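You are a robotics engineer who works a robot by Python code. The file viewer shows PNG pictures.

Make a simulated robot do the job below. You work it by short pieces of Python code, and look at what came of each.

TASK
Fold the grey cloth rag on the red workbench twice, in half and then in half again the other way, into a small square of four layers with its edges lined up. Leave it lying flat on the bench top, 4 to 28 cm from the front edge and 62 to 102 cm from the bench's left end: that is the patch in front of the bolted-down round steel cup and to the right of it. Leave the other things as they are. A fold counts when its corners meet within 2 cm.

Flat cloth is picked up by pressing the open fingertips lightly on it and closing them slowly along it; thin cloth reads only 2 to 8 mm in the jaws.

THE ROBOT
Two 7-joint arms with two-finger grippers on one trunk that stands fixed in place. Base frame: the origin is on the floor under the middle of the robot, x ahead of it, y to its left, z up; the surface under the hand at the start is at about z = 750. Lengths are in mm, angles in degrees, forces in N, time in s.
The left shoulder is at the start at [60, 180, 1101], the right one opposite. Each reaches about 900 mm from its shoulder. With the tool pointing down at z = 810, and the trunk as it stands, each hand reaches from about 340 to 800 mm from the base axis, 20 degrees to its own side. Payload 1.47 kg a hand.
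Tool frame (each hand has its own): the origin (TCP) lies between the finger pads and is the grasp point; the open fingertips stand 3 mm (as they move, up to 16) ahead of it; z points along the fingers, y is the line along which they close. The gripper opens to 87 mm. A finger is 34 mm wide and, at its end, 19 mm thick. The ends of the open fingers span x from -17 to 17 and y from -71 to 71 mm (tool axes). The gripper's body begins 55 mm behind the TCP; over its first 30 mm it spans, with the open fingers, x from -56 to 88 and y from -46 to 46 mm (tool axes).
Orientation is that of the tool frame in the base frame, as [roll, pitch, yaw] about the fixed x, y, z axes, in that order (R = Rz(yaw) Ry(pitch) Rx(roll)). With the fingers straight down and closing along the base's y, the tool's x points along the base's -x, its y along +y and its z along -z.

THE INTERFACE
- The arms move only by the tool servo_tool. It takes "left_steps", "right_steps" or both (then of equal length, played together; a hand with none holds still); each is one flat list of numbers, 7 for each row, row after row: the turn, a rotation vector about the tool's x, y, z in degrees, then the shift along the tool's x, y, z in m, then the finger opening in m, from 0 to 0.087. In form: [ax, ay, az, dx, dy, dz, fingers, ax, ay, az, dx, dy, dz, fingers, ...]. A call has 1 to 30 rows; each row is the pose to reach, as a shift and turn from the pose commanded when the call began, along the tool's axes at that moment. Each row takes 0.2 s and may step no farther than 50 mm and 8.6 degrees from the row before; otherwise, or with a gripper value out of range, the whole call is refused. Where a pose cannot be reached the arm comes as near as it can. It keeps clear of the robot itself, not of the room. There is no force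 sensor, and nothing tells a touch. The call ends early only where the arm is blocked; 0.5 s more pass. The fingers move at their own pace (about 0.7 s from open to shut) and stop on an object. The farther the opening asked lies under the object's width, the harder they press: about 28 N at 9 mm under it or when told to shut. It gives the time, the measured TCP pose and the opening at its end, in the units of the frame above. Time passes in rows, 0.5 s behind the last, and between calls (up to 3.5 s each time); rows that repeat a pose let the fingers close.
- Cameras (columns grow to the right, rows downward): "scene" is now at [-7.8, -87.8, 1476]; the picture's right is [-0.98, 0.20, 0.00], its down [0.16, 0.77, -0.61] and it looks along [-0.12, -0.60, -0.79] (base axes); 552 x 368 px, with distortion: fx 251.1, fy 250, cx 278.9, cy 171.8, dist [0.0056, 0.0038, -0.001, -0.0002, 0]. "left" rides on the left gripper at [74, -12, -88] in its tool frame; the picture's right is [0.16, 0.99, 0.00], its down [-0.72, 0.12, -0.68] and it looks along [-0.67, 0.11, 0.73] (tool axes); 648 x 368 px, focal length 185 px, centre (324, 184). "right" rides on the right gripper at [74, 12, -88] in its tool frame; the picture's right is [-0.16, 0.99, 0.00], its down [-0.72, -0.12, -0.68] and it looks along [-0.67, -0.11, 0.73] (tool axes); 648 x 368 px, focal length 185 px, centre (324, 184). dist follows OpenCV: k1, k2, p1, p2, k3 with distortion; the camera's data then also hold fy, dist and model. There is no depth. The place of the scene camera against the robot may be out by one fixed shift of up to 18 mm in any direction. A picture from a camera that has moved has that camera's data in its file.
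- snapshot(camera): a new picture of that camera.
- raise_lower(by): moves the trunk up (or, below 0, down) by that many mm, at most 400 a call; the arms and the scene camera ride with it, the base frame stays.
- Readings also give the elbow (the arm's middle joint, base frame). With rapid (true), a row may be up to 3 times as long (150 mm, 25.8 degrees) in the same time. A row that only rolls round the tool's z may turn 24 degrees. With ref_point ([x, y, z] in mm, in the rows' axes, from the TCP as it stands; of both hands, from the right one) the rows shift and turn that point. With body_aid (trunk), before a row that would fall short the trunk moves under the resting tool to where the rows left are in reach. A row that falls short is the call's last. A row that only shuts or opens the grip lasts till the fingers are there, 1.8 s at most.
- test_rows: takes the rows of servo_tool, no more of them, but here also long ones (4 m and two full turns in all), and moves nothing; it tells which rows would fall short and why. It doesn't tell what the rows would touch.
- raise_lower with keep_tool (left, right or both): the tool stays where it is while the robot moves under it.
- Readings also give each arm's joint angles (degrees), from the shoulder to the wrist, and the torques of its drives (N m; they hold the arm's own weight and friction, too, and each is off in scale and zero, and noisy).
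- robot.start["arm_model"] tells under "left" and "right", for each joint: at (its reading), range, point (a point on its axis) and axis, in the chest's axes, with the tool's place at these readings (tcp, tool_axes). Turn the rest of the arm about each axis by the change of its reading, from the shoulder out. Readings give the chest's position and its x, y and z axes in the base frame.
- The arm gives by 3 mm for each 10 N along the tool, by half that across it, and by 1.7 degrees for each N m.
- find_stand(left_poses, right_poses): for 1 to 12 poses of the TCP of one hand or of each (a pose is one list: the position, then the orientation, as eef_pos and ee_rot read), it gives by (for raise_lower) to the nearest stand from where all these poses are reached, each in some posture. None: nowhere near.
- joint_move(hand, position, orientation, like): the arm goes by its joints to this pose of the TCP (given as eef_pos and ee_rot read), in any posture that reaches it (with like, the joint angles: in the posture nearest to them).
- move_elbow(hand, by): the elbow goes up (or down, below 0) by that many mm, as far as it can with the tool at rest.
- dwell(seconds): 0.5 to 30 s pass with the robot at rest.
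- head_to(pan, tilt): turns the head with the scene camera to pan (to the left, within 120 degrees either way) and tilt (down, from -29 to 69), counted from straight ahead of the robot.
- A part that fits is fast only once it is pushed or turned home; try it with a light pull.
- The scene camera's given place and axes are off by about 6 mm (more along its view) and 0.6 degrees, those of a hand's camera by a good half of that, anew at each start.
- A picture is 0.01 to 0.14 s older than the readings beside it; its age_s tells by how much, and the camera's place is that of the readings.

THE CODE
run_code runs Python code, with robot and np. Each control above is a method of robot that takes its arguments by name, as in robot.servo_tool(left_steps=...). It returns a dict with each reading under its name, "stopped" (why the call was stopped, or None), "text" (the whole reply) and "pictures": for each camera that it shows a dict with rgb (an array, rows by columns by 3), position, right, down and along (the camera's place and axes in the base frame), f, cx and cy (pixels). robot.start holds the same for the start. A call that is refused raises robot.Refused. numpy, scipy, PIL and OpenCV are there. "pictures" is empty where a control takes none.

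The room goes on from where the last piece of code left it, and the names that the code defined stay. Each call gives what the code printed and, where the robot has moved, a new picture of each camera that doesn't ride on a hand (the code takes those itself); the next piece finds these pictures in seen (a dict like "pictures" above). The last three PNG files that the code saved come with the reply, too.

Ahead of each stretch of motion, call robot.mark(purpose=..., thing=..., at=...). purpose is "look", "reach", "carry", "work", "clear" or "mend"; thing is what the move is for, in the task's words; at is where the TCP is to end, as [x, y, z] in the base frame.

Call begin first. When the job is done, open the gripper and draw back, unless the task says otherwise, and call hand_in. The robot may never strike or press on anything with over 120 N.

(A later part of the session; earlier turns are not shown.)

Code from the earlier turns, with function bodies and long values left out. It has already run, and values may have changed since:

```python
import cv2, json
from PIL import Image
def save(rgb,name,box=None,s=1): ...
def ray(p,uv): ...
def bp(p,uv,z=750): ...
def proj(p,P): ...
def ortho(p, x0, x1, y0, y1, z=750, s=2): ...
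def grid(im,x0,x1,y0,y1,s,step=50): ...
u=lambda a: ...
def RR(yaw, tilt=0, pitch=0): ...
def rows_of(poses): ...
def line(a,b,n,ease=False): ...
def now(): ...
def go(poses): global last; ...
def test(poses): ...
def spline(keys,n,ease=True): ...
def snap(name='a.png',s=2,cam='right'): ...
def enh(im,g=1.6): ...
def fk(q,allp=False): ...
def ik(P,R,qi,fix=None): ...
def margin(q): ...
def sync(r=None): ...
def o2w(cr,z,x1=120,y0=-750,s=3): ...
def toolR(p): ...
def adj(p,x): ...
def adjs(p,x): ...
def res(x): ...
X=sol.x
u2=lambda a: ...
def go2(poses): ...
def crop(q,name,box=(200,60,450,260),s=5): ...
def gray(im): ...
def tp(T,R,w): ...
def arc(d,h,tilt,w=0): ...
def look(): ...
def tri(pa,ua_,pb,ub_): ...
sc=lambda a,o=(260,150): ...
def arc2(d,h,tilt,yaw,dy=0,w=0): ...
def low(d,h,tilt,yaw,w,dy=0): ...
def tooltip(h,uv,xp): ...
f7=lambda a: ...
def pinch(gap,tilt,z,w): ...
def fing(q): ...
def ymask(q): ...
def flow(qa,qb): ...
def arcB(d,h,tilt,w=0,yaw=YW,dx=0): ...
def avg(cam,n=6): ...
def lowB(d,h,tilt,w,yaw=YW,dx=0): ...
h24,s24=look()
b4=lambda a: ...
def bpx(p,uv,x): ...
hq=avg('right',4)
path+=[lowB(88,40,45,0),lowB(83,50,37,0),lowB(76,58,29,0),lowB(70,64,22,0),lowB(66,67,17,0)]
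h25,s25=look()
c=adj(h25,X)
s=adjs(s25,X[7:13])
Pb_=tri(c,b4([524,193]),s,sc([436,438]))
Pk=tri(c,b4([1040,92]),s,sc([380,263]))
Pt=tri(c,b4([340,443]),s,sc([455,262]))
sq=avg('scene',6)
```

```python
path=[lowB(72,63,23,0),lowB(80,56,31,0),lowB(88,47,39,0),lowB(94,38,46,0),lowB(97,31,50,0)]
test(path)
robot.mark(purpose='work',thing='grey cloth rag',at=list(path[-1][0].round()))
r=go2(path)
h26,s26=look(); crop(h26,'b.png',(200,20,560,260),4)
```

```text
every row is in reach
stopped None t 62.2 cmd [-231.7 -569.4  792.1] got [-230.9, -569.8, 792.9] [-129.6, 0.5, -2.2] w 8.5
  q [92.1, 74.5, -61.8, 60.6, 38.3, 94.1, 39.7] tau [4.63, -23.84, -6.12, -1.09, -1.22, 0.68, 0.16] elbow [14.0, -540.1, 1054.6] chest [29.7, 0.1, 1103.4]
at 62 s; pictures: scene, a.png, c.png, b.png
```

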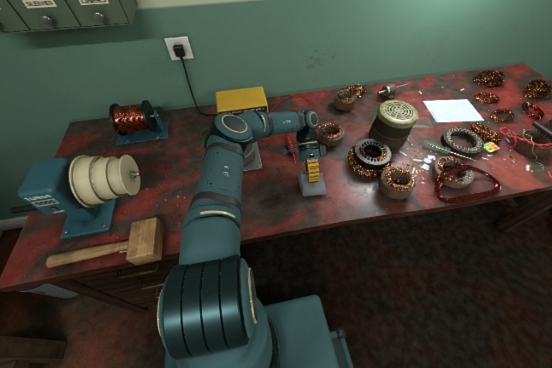

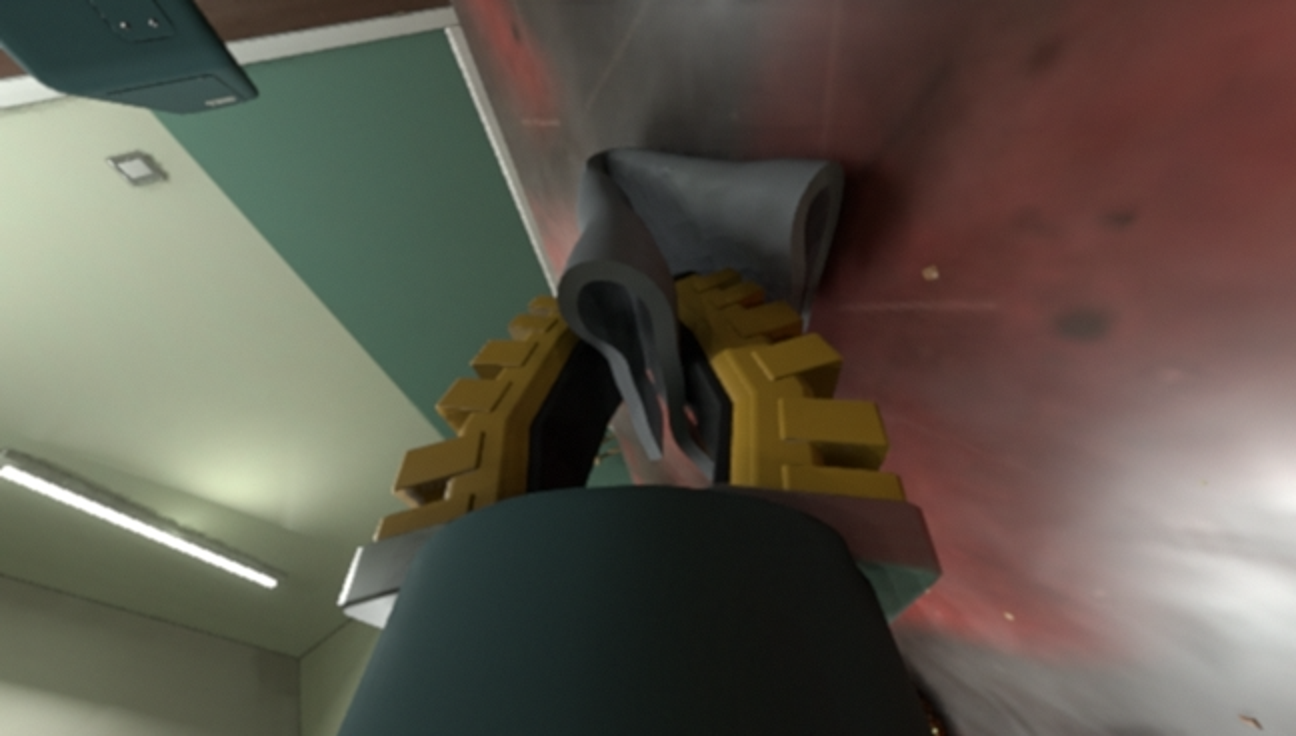

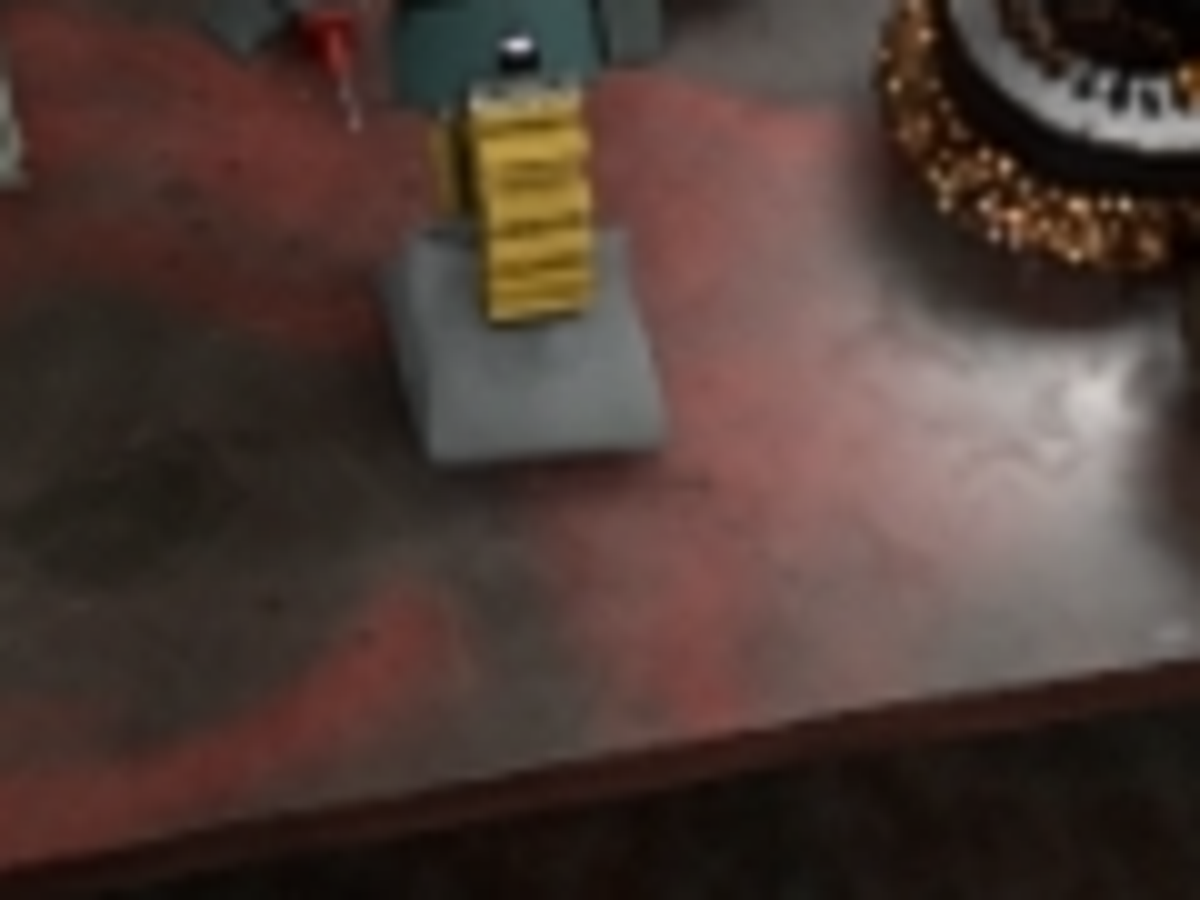

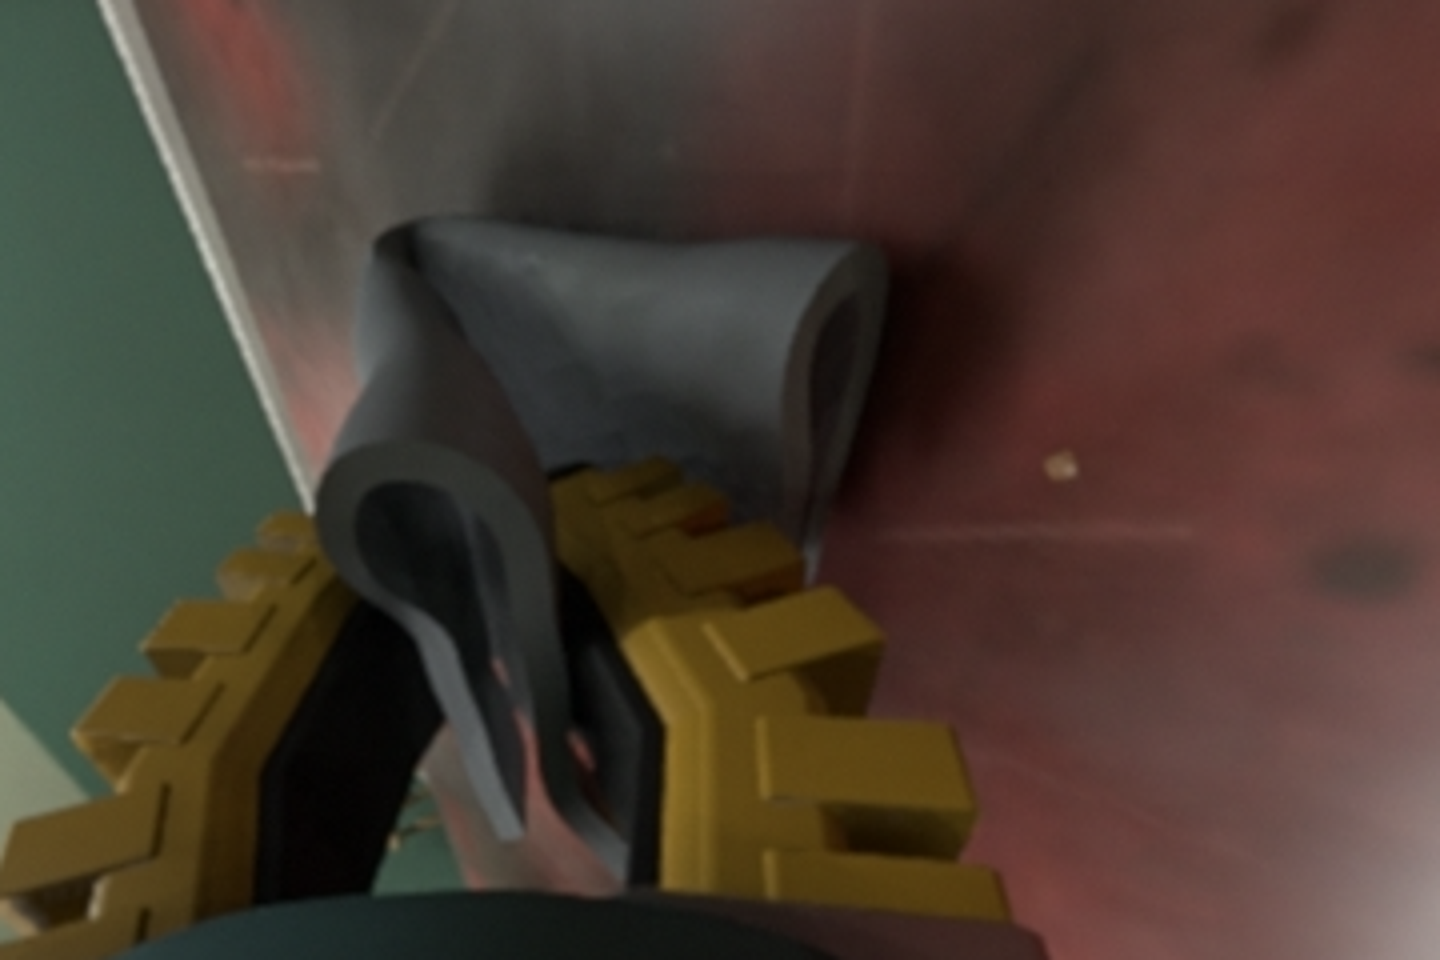

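```python
c=adj(h26,X); s=adjs(s26,X[7:13])
Pb_=tri(c,b4([385,235]),s,sc([434,464])); Pk=tri(c,b4([875,246]),s,sc([378,272])); Pt=tri(c,b4([400,447]),s,sc([411,240]))
print('bend',Pb_,'\nback',Pk,'\ntop end',Pt)
print(np.linalg.norm(Pb_[0]-Pk[0]),np.linalg.norm(Pb_[0]-Pt[0]))
print('C',tri(c,b4([510,838]),s,sc([626,235])))
for z in (755,762,768):
    print(z,'hand',bp(c,b4([[875,246],[850,450],[815,580]]),z)[:,:2].round().tolist())
    print(z,'scene',bp(s,sc([[434,464],[560,455],[668,444]]),z)[:,:2].round().tolist())
for x in (-255,-262,-270): print(x,bpx(c,b4([[510,838],[628,875]]),x).round().tolist())
sq=avg('scene',6)
Image.fromarray(cv2.resize(enh(sq['rgb'][165:202,290:335],1.8),None,fx=24,fy=24,interpolation=cv2.INTER_LANCZOS4)).save('a.png')
```

```text
bend (array([-190.1 , -518.58,  763.5 ]), np.float64(2.5270986868337757)) 
back (array([-191.14, -604.55,  758.74]), np.float64(2.2857691347834255)) 
top end (array([-195.67, -582.73,  805.5 ]), np.float64(0.9343463087070527))
86.10679004078439 76.87066259200338
C (array([-271.74, -574.99,  801.54]), np.float64(6.339928461828289))
755 hand [[-191.0, -603.0], [-215.0, -603.0], [-236.0, -601.0]]
755 scene [[-191.0, -523.0], [-234.0, -518.0], [-272.0, -514.0]]
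762 hand [[-189.0, -606.0], [-210.0, -607.0], [-230.0, -604.0]]
762 scene [[-189.0, -519.0], [-232.0, -514.0], [-270.0, -510.0]]
768 hand [[-187.0, -610.0], [-207.0, -610.0], [-225.0, -608.0]]
768 scene [[-188.0, -516.0], [-230.0, -510.0], [-267.0, -507.0]]
-255 [[-255.0, -589.0, 809.0], [-255.0, -605.0, 802.0]]
-262 [[-262.0, -584.0, 807.0], [-262.0, -602.0, 799.0]]
-270 [[-270.0, -579.0, 805.0], [-270.0, -598.0, 796.0]]
at 62 s; pictures: a.png
```

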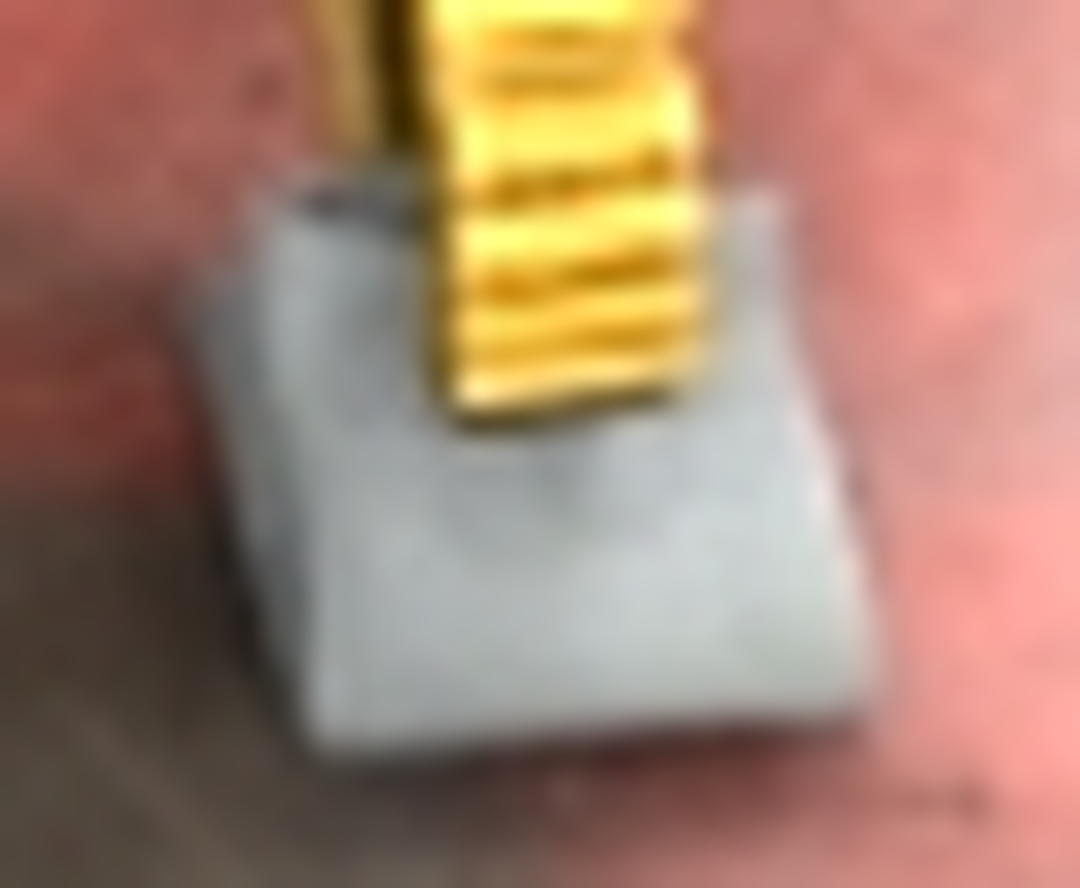

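```python
path=[lowB(101,34,50,0),lowB(105,34,51,0),lowB(107,32,52,0)]
robot.mark(purpose='work',thing='grey cloth rag',at=list(path[-1][0].round()))
r=go2(path)
h27,s27=look(); crop(h27,'b.png',(200,20,560,260),4)
```

```text
stopped None t 63.1 cmd [-232.2 -579.7  792.7] got [-231.9, -579.4, 792.0] [-127.8, 0.0, -2.1] w 8.5
  q [94.2, 76.0, -61.4, 54.5, 37.6, 98.2, 41.5] tau [4.39, -24.57, -5.04, -1.33, -1.11, 0.7, 0.09] elbow [0.3, -536.2, 1048.4] chest [29.7, 0.2, 1103.5]
at 63 s; pictures: scene, a.png, c.png, b.png
```

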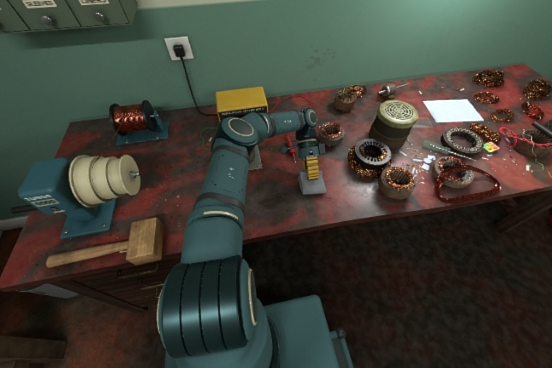

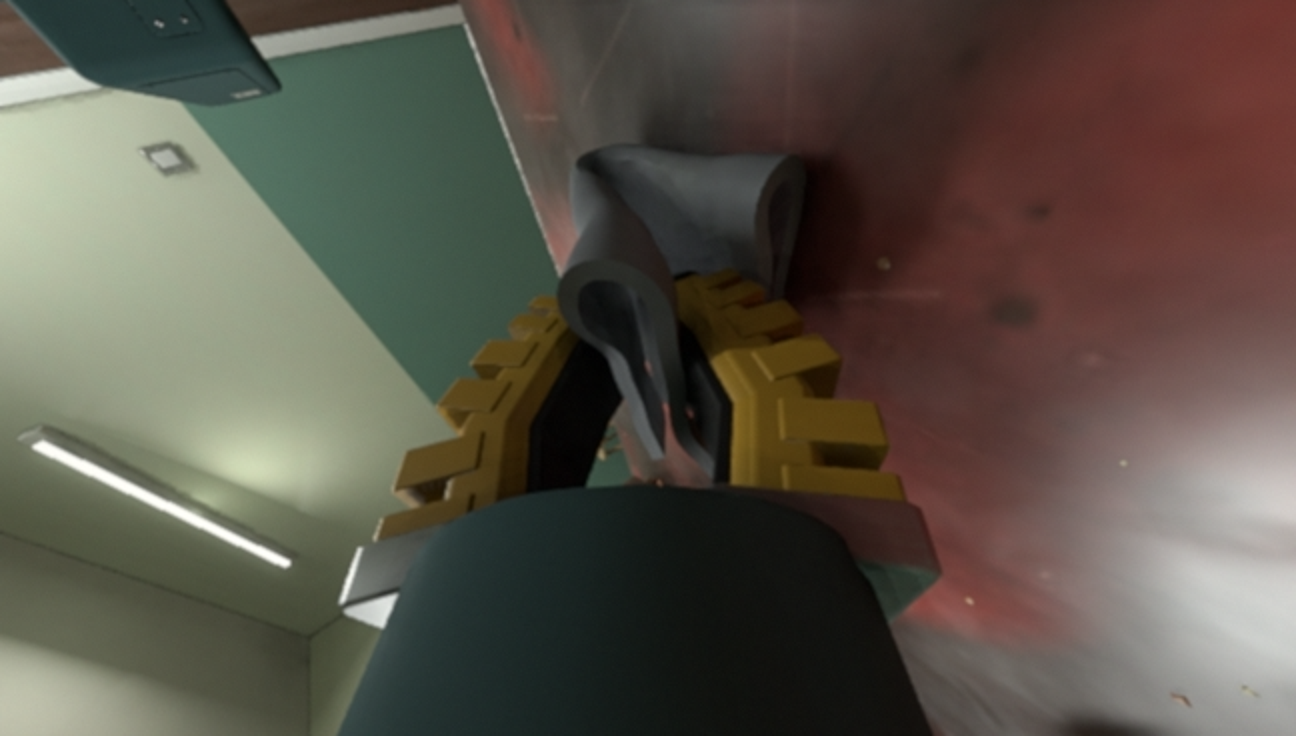

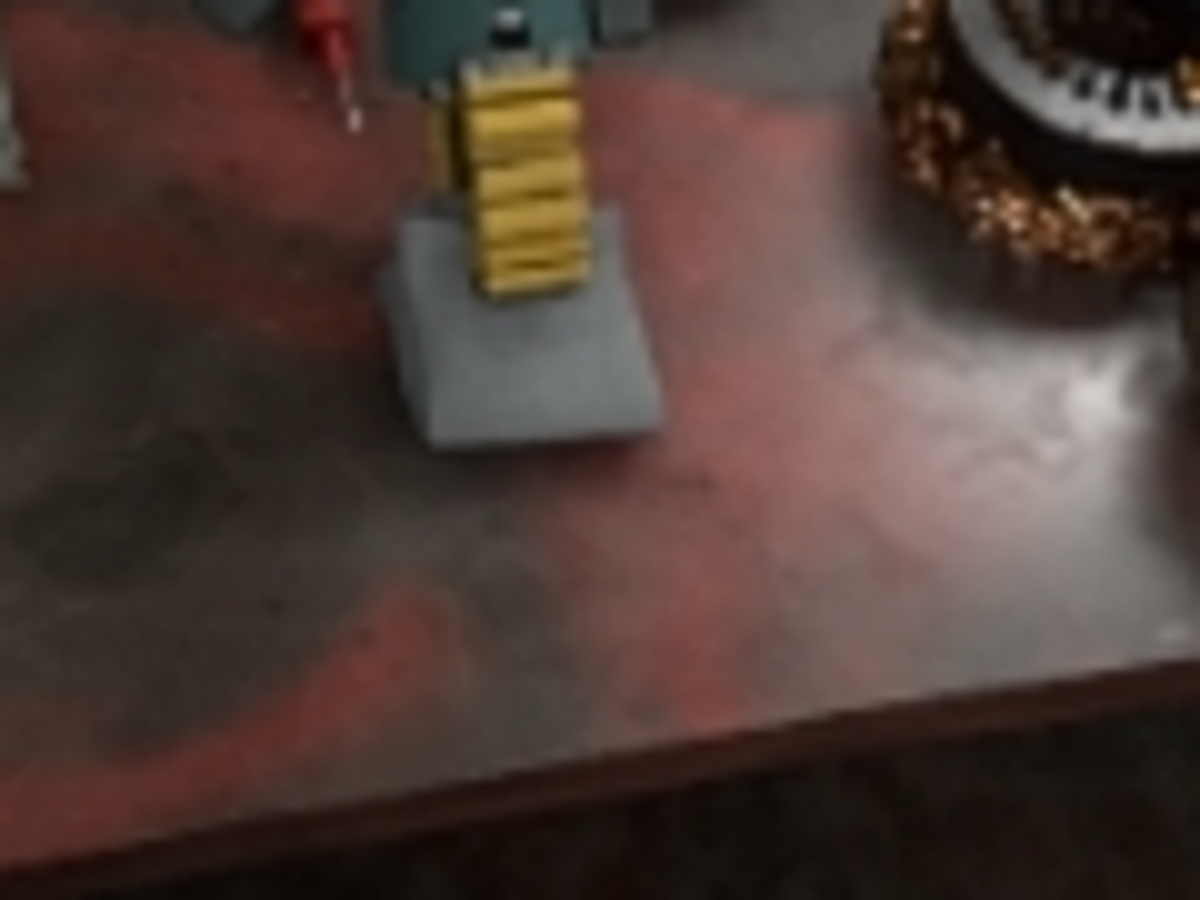

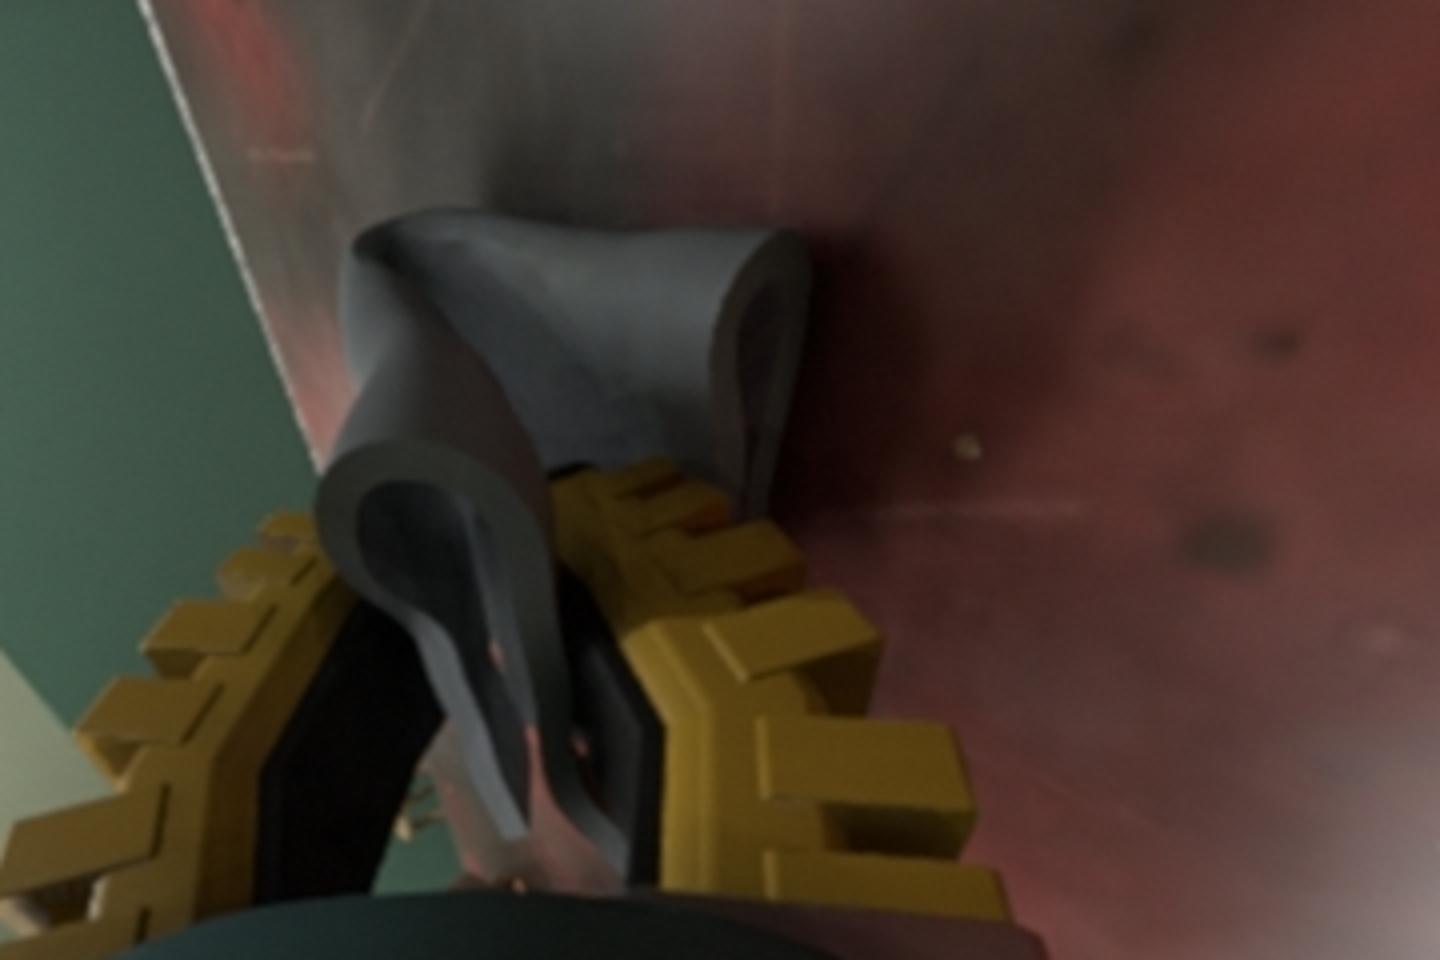

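```python
c=adj(h27,X); s=adjs(s27,X[7:13])
Pb_=tri(c,b4([360,240]),s,sc([433,447])); Pk=tri(c,b4([795,232]),s,sc([378,272])); Pt=tri(c,b4([400,447]),s,sc([403,218]))
print('bend',Pb_,'\nback',Pk,'\ntop end',Pt); print(np.linalg.norm(Pb_[0]-Pk[0]),np.linalg.norm(Pb_[0]-Pt[0]))
path=[lowB(107,31,52,16),lowB(108,29,52,26),lowB(111,27,52,36),lowB(116,25,52,36),lowB(122,23,51,36)]
robot.mark(purpose='clear',thing='grey cloth rag',at=list(path[-1][0].round()))
r=go2(path)
h28,s28=look(); crop(h28,'b.png',(200,20,560,260),4)
```

```text
bend (array([-191.39, -523.75,  766.47]), np.float64(3.4631930523197045)) 
back (array([-191.49, -605.97,  756.97]), np.float64(2.4999339226337223)) 
top end (array([-196.69, -594.32,  803.88]), np.float64(2.402314395352236))
82.76556698327444 80.0508076246637
stopped None t 64.4 cmd [-232.3 -583.2  797.9] got [-232.5, -583.2, 798.2] [-128.6, 0.2, -2.3] w 38.0
  q [93.8, 75.9, -63.1, 54.7, 39.1, 98.6, 40.8] tau [4.33, -24.59, -4.89, -1.28, -0.98, 0.46, 0.17] elbow [1.6, -535.3, 1045.5] chest [30.3, 0.4, 1102.7]
at 64 s; pictures: scene, a.png, c.png, b.png
```

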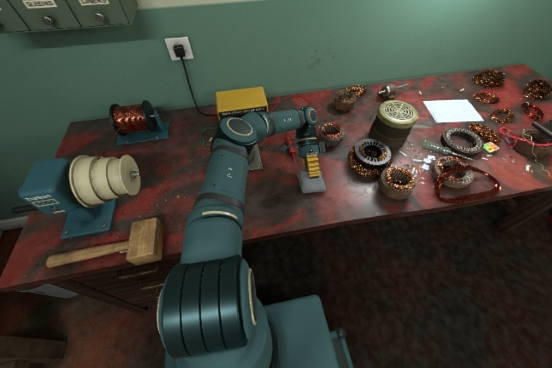

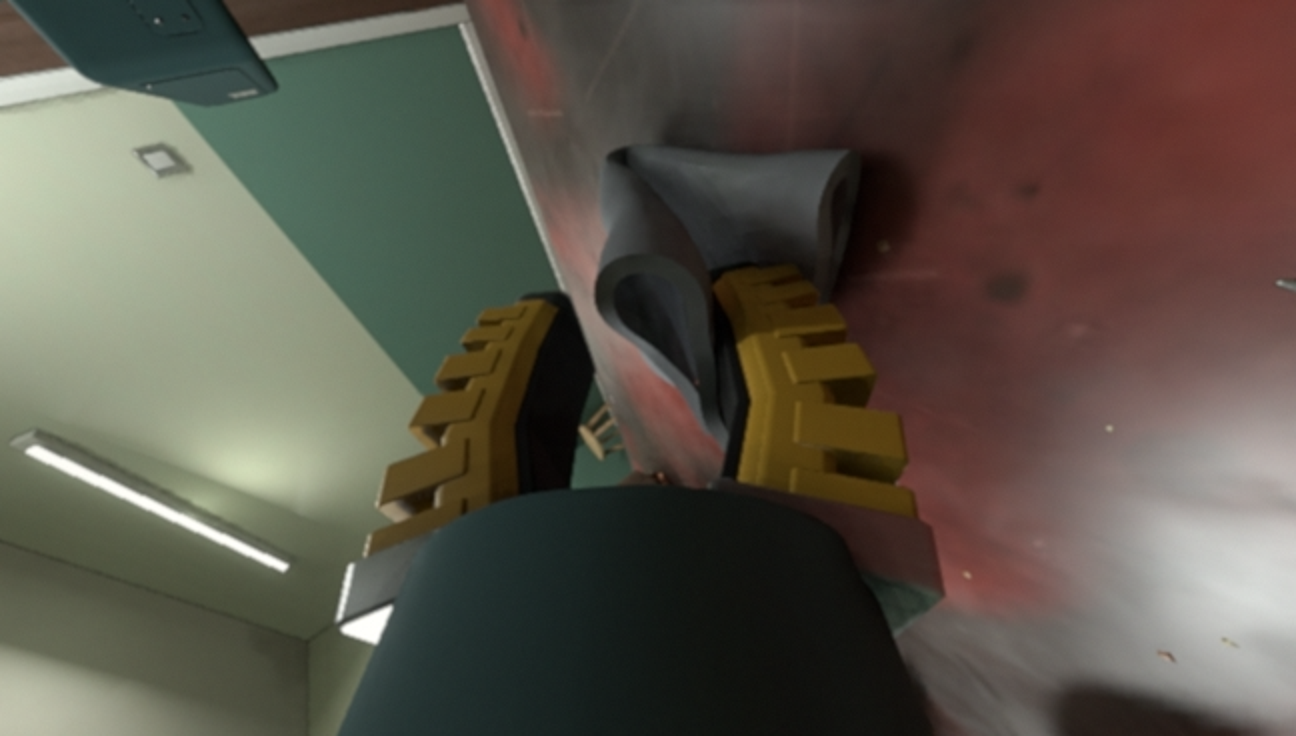

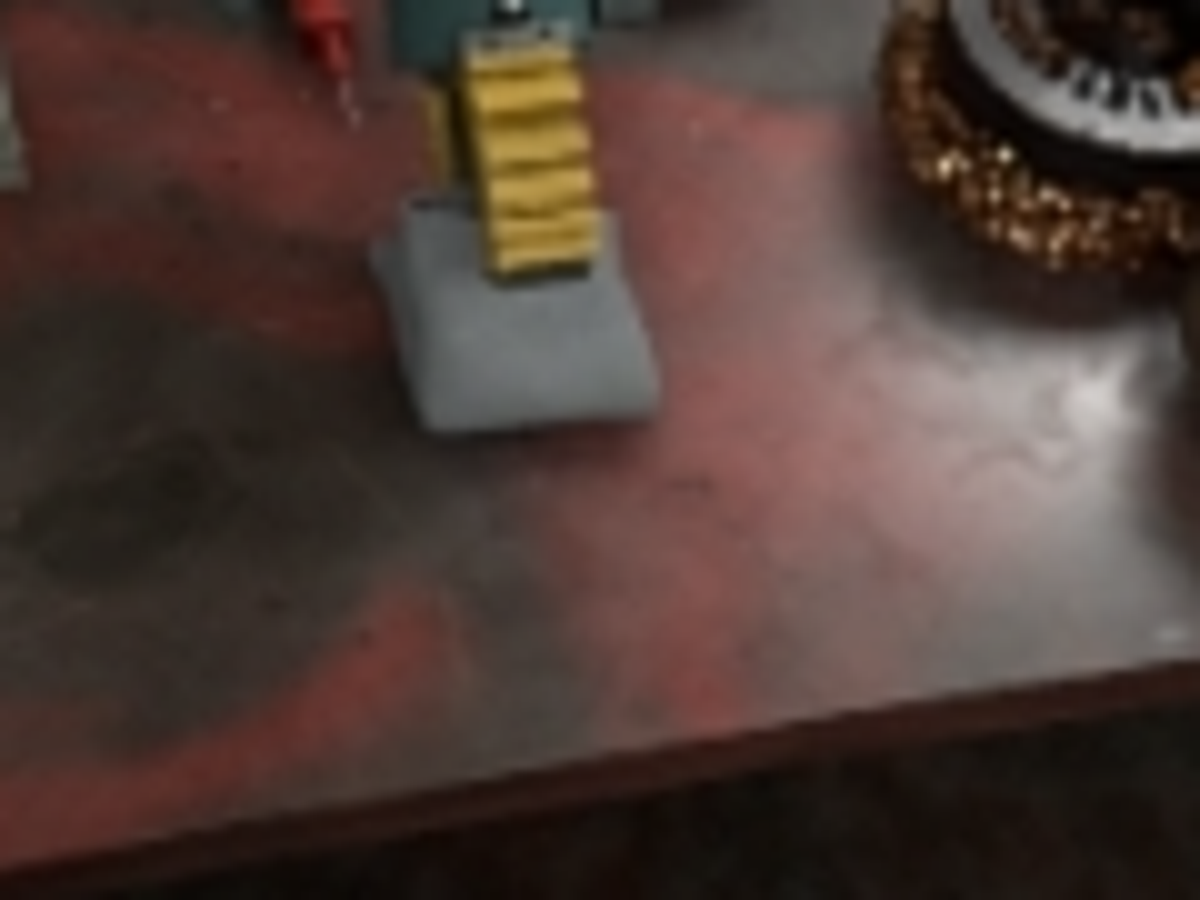

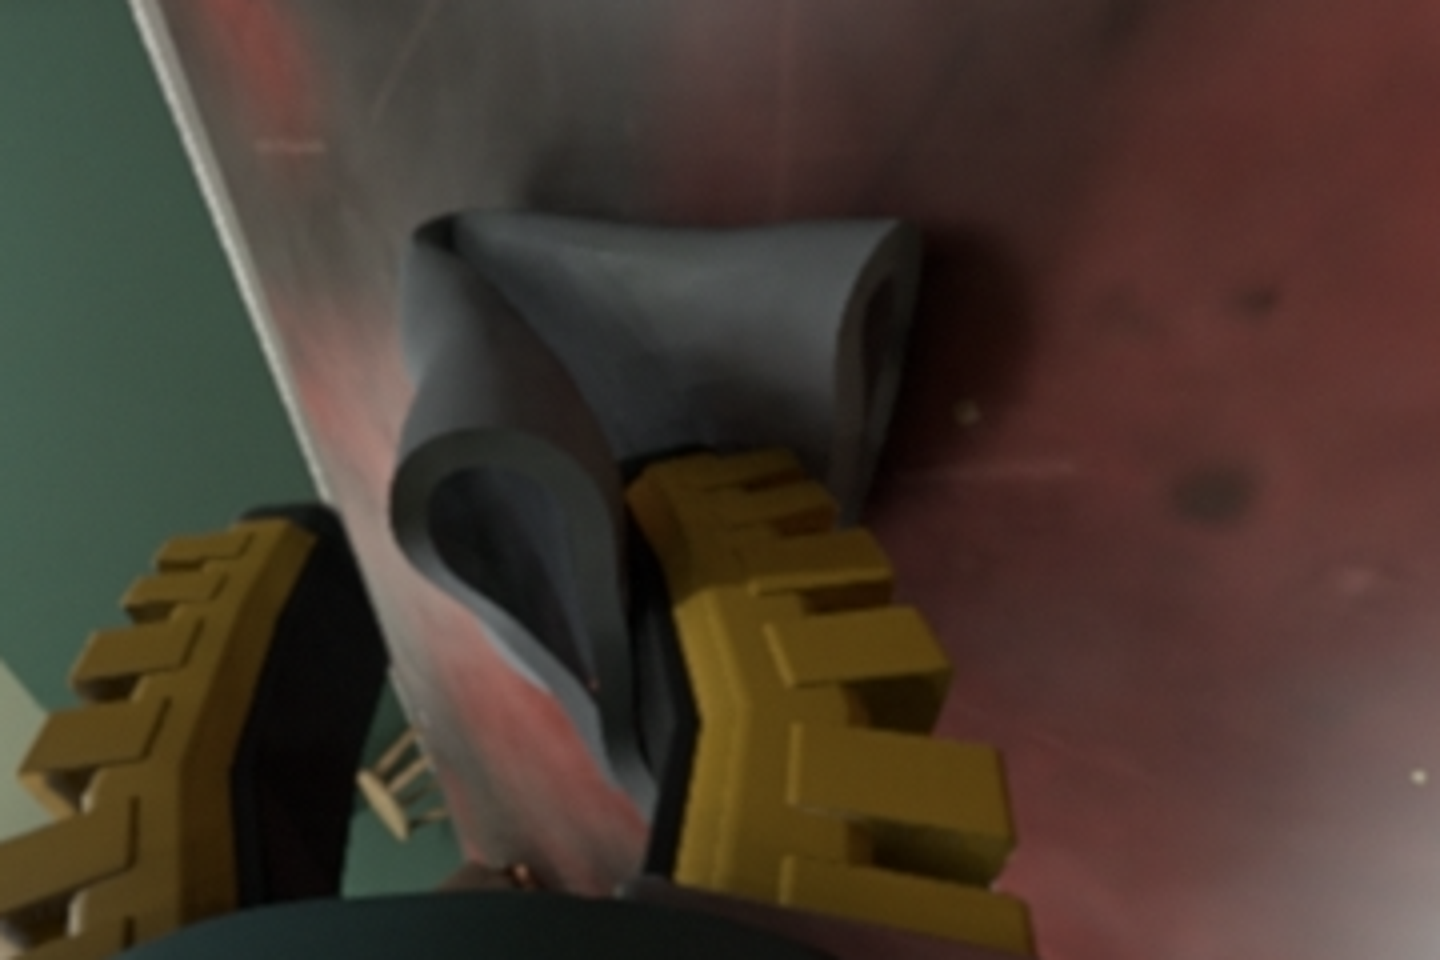

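```python
c=adj(h28,X); s=adjs(s28,X[7:13])
Pb_=tri(c,b4([420,230]),s,sc([427,433])); Pk=tri(c,b4([903,220]),s,sc([368,250])); Pt=tri(c,b4([480,432]),s,sc([405,208]))
print('bend',Pb_,'\nback',Pk,'\ntop end',Pt); print(np.linalg.norm(Pb_[0]-Pk[0]),np.linalg.norm(Pb_[0]-Pt[0]))
for z in (755,762,768):
    print(z,'hand',bp(c,b4([[903,220],[895,380],[862,520]]),z)[:,:2].round().tolist())
    print(z,'scene',bp(s,sc([[427,433],[560,422],[660,412]]),z)[:,:2].round().tolist())
for x in (-215,-218): print('finger',x,bpx(c,b4([[625,470],[710,445],[795,455],[835,510],[890,575],[950,665],[1013,830]]),x).round().tolist())
hq=avg('right',4)
Image.fromarray(cv2.resize(enh(hq['rgb'][60:250,280:500],2.8),None,fx=6,fy=6,interpolation=cv2.INTER_CUBIC)).save('b.png')
```

```text
bend (array([-191.84, -532.11,  762.94]), np.float64(3.237262673060894)) 
back (array([-190.97, -616.64,  757.47]), np.float64(1.6806861350755382)) 
top end (array([-198.11, -599.21,  802.76]), np.float64(0.5906363310990317))
84.71099350094994 78.27752750734442
755 hand [[-191.0, -615.0], [-208.0, -618.0], [-228.0, -616.0]]
755 scene [[-192.0, -537.0], [-239.0, -531.0], [-274.0, -528.0]]
762 hand [[-189.0, -619.0], [-205.0, -621.0], [-223.0, -620.0]]
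762 scene [[-190.0, -532.0], [-236.0, -527.0], [-271.0, -524.0]]
768 hand [[-187.0, -622.0], [-202.0, -624.0], [-219.0, -623.0]]
768 scene [[-189.0, -529.0], [-235.0, -523.0], [-269.0, -520.0]]
finger -215 [[-215.0, -596.0, 779.0], [-215.0, -601.0, 768.0], [-215.0, -611.0, 765.0], [-215.0, -622.0, 773.0], [-215.0, -633.0, 780.0], [-215.0, -643.0, 789.0], [-215.0, -654.0, 802.0]]
finger -218 [[-218.0, -592.0, 775.0], [-218.0, -597.0, 763.0], [-218.0, -608.0, 760.0], [-218.0, -620.0, 769.0], [-218.0, -631.0, 777.0], [-218.0, -642.0, 786.0], [-218.0, -654.0, 799.0]]
at 64 s; pictures: b.png
```

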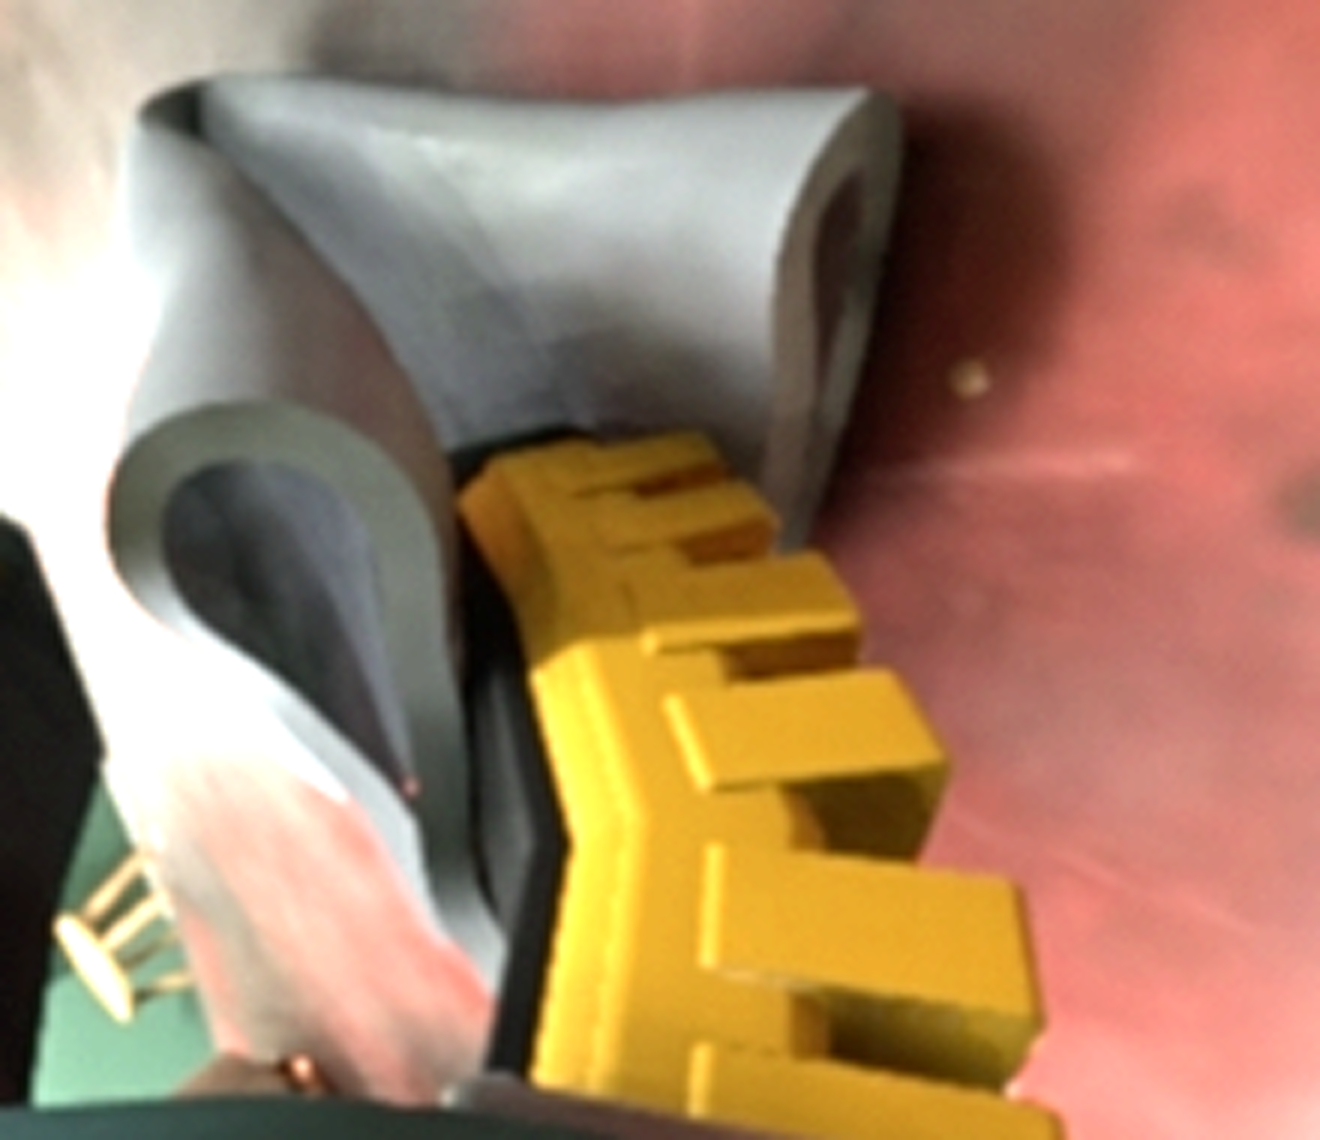

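```python
path=[lowB(123,29,48,36),lowB(130,31,44,36),lowB(141,31,40,36),lowB(153,31,36,36),lowB(165,33,33,36),lowB(174,42,30,36),lowB(178,58,26,36)]
test(path)
robot.mark(purpose='clear',thing='grey cloth rag',at=list(path[-1][0].round()))
r=go2(path)
h29,s29=look(); crop(h29,'b.png',(200,20,560,260),4)
```

```text
every row is in reach
stopped None t 66.3 cmd [-234.3 -629.2  830.9] got [-232.4, -630.1, 829.8] [-153.7, 0.1, -2.5] w 38.0
  q [90.0, 63.4, -61.4, 68.9, 49.3, 80.5, 35.7] tau [3.92, -24.3, -6.11, -2.38, -0.77, 0.36, 0.18] elbow [27.6, -542.2, 1129.3] chest [30.4, 0.1, 1102.7]
at 66 s; pictures: scene, a.png, c.png, b.png
```

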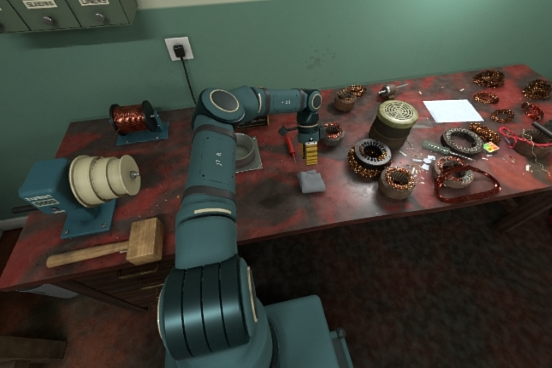

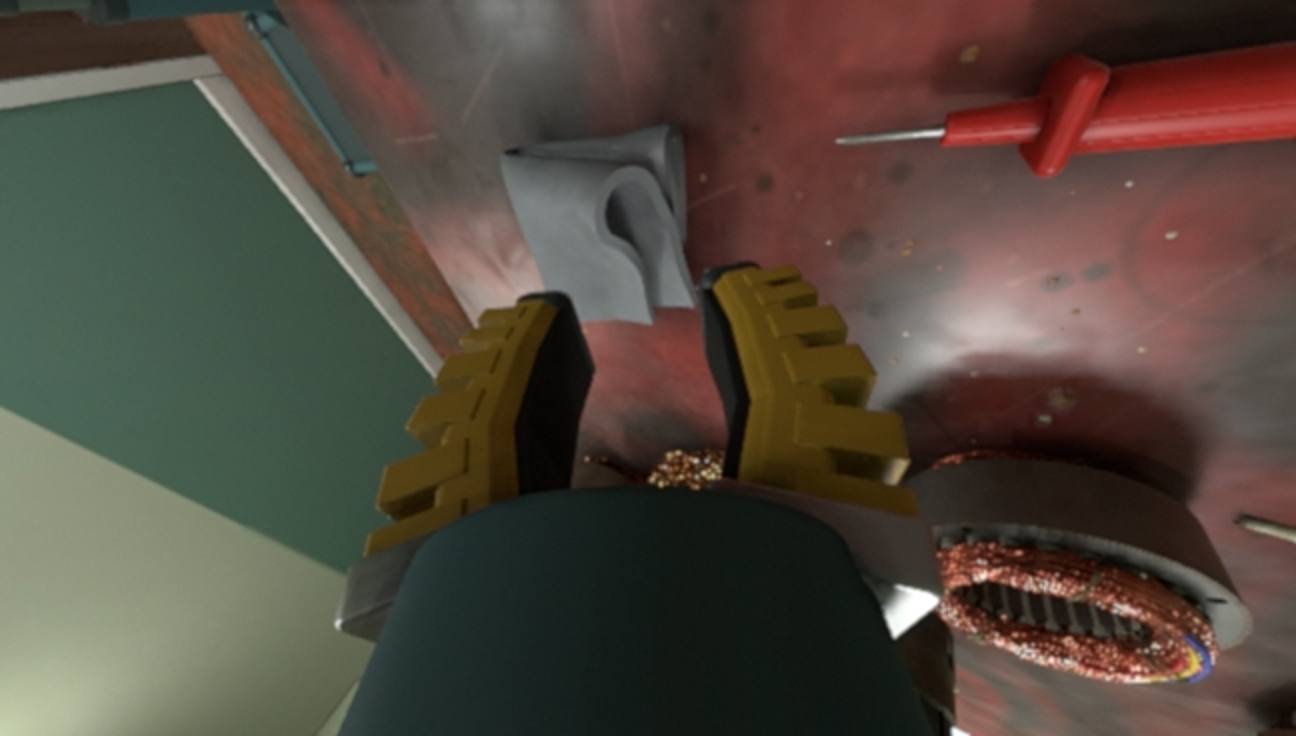

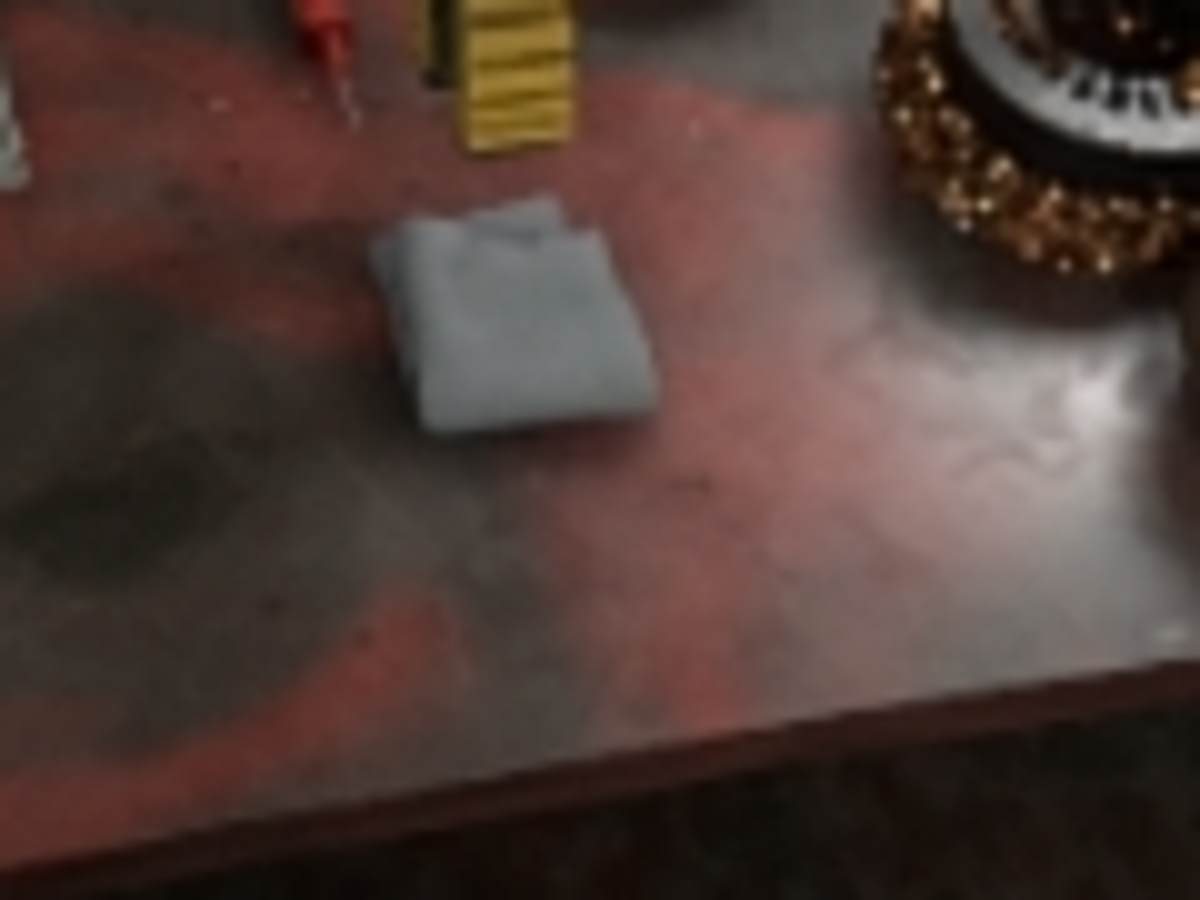

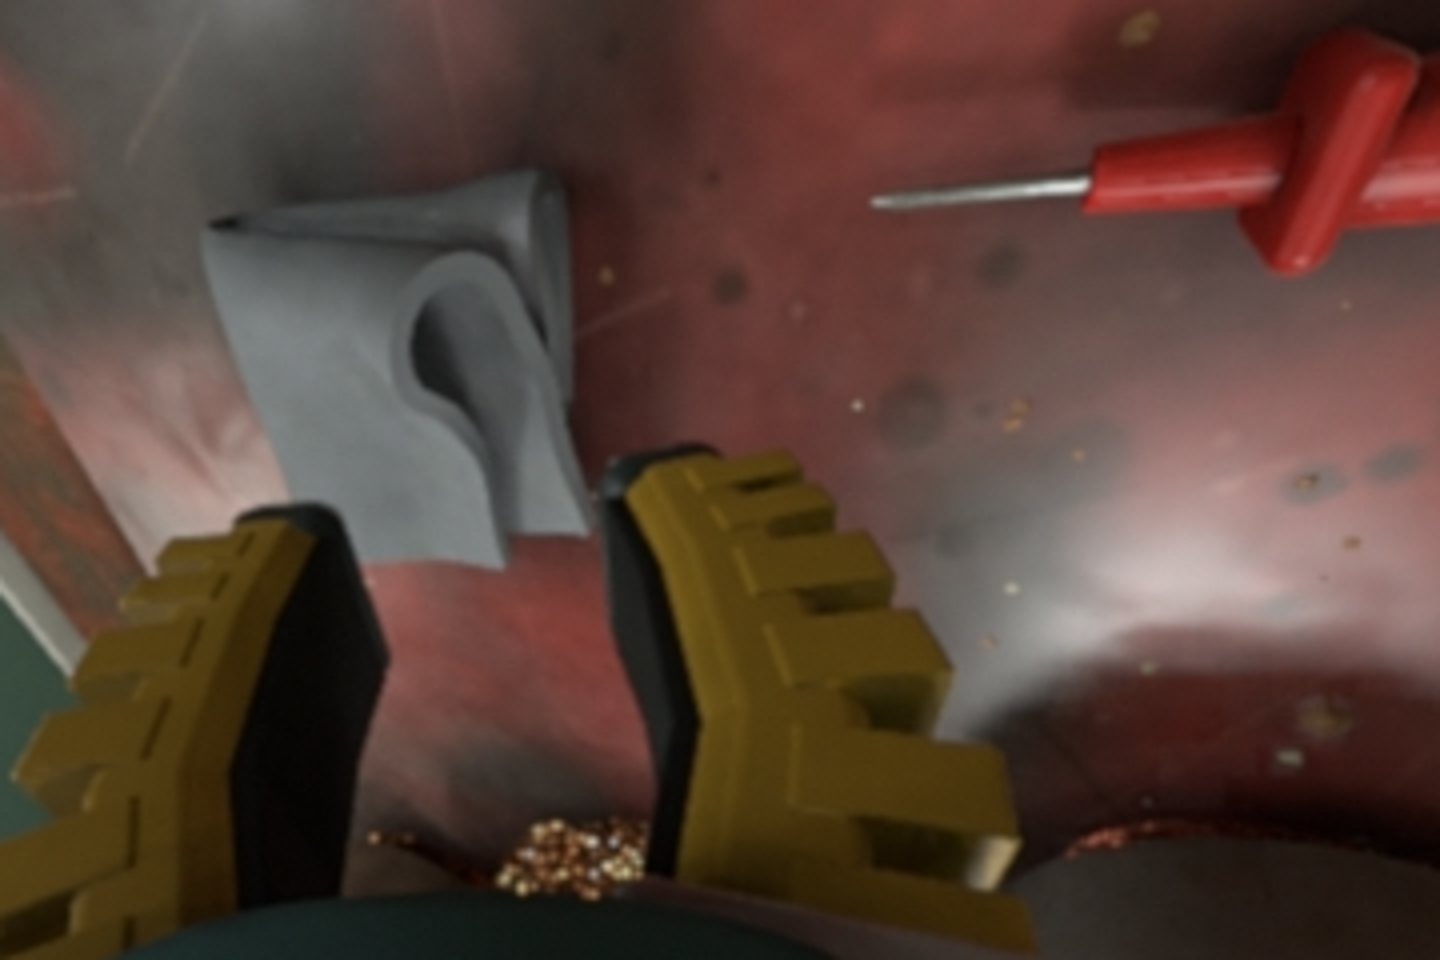

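```python
hq=avg('right',6); sq=avg('scene',10)
c=adj(hq,X); s=adjs(sq,X[7:13])
print('C',tri(c,b4([503,568]),s,sc([598,230])))
print('D',tri(c,b4([588,533]),s,sc([553,196])))
Pb_=tri(c,b4([207,228]),s,sc([426,433])); Pk=tri(c,b4([545,172]),s,sc([369,250])); Pt=tri(c,b4([465,255]),s,sc([404,222]))
print('bend',Pb_,'\nback',Pk,'\ntop end',Pt)
for z in (754,757,762,768,775):
    print(z,'hand',bp(c,b4([[503,568],[588,533],[570,400],[572,300]]),z)[:,:2].round().tolist(),'scene',bp(s,sc([[598,230],[553,196],[660,410]]),z)[:,:2].round().tolist())
for x in (-200,-205,-210): print(x,bpx(c,b4([[392,350],[530,310]]),x).round().tolist())
Image.fromarray(cv2.resize(enh(hq['rgb'][50:175,240:365],2.0),None,fx=9,fy=9,interpolation=cv2.INTER_CUBIC)).save('b.png')
Image.fromarray(cv2.resize(enh(sq['rgb'][163:200,290:335],1.8),None,fx=24,fy=24,interpolation=cv2.INTER_LANCZOS4)).save('a.png')
print(c['position'])
```

```text
C (array([-271.27, -596.22,  774.71]), np.float64(1.7701426764151966))
D (array([-261.79, -618.19,  769.86]), np.float64(1.6757053165852924))
bend (array([-191.56, -531.77,  763.42]), np.float64(3.8456490429167753)) 
back (array([-191.79, -614.8 ,  760.17]), np.float64(0.8267936618266867)) 
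top end (array([-199.94, -607.95,  782.41]), np.float64(2.4496982098725737))
754 hand [[-289.0, -583.0], [-274.0, -611.0], [-238.0, -611.0], [-216.0, -614.0]] scene [[-278.0, -610.0], [-266.0, -629.0], [-274.0, -529.0]]
757 hand [[-287.0, -585.0], [-272.0, -612.0], [-237.0, -612.0], [-215.0, -616.0]] scene [[-277.0, -608.0], [-265.0, -627.0], [-273.0, -528.0]]
762 hand [[-283.0, -588.0], [-268.0, -615.0], [-234.0, -615.0], [-214.0, -618.0]] scene [[-275.0, -605.0], [-264.0, -623.0], [-272.0, -525.0]]
768 hand [[-278.0, -592.0], [-264.0, -617.0], [-231.0, -617.0], [-212.0, -620.0]] scene [[-273.0, -600.0], [-262.0, -619.0], [-269.0, -521.0]]
775 hand [[-272.0, -596.0], [-259.0, -621.0], [-228.0, -621.0], [-209.0, -624.0]] scene [[-270.0, -595.0], [-259.0, -614.0], [-267.0, -517.0]]
-200 [[-200.0, -615.0, 819.0], [-200.0, -631.0, 806.0]]
-205 [[-205.0, -606.0, 806.0], [-205.0, -623.0, 792.0]]
-210 [[-210.0, -596.0, 794.0], [-210.0, -616.0, 777.0]]
[-166.59 -680.08  903.07]
at 66 s; pictures: b.png, a.png
```

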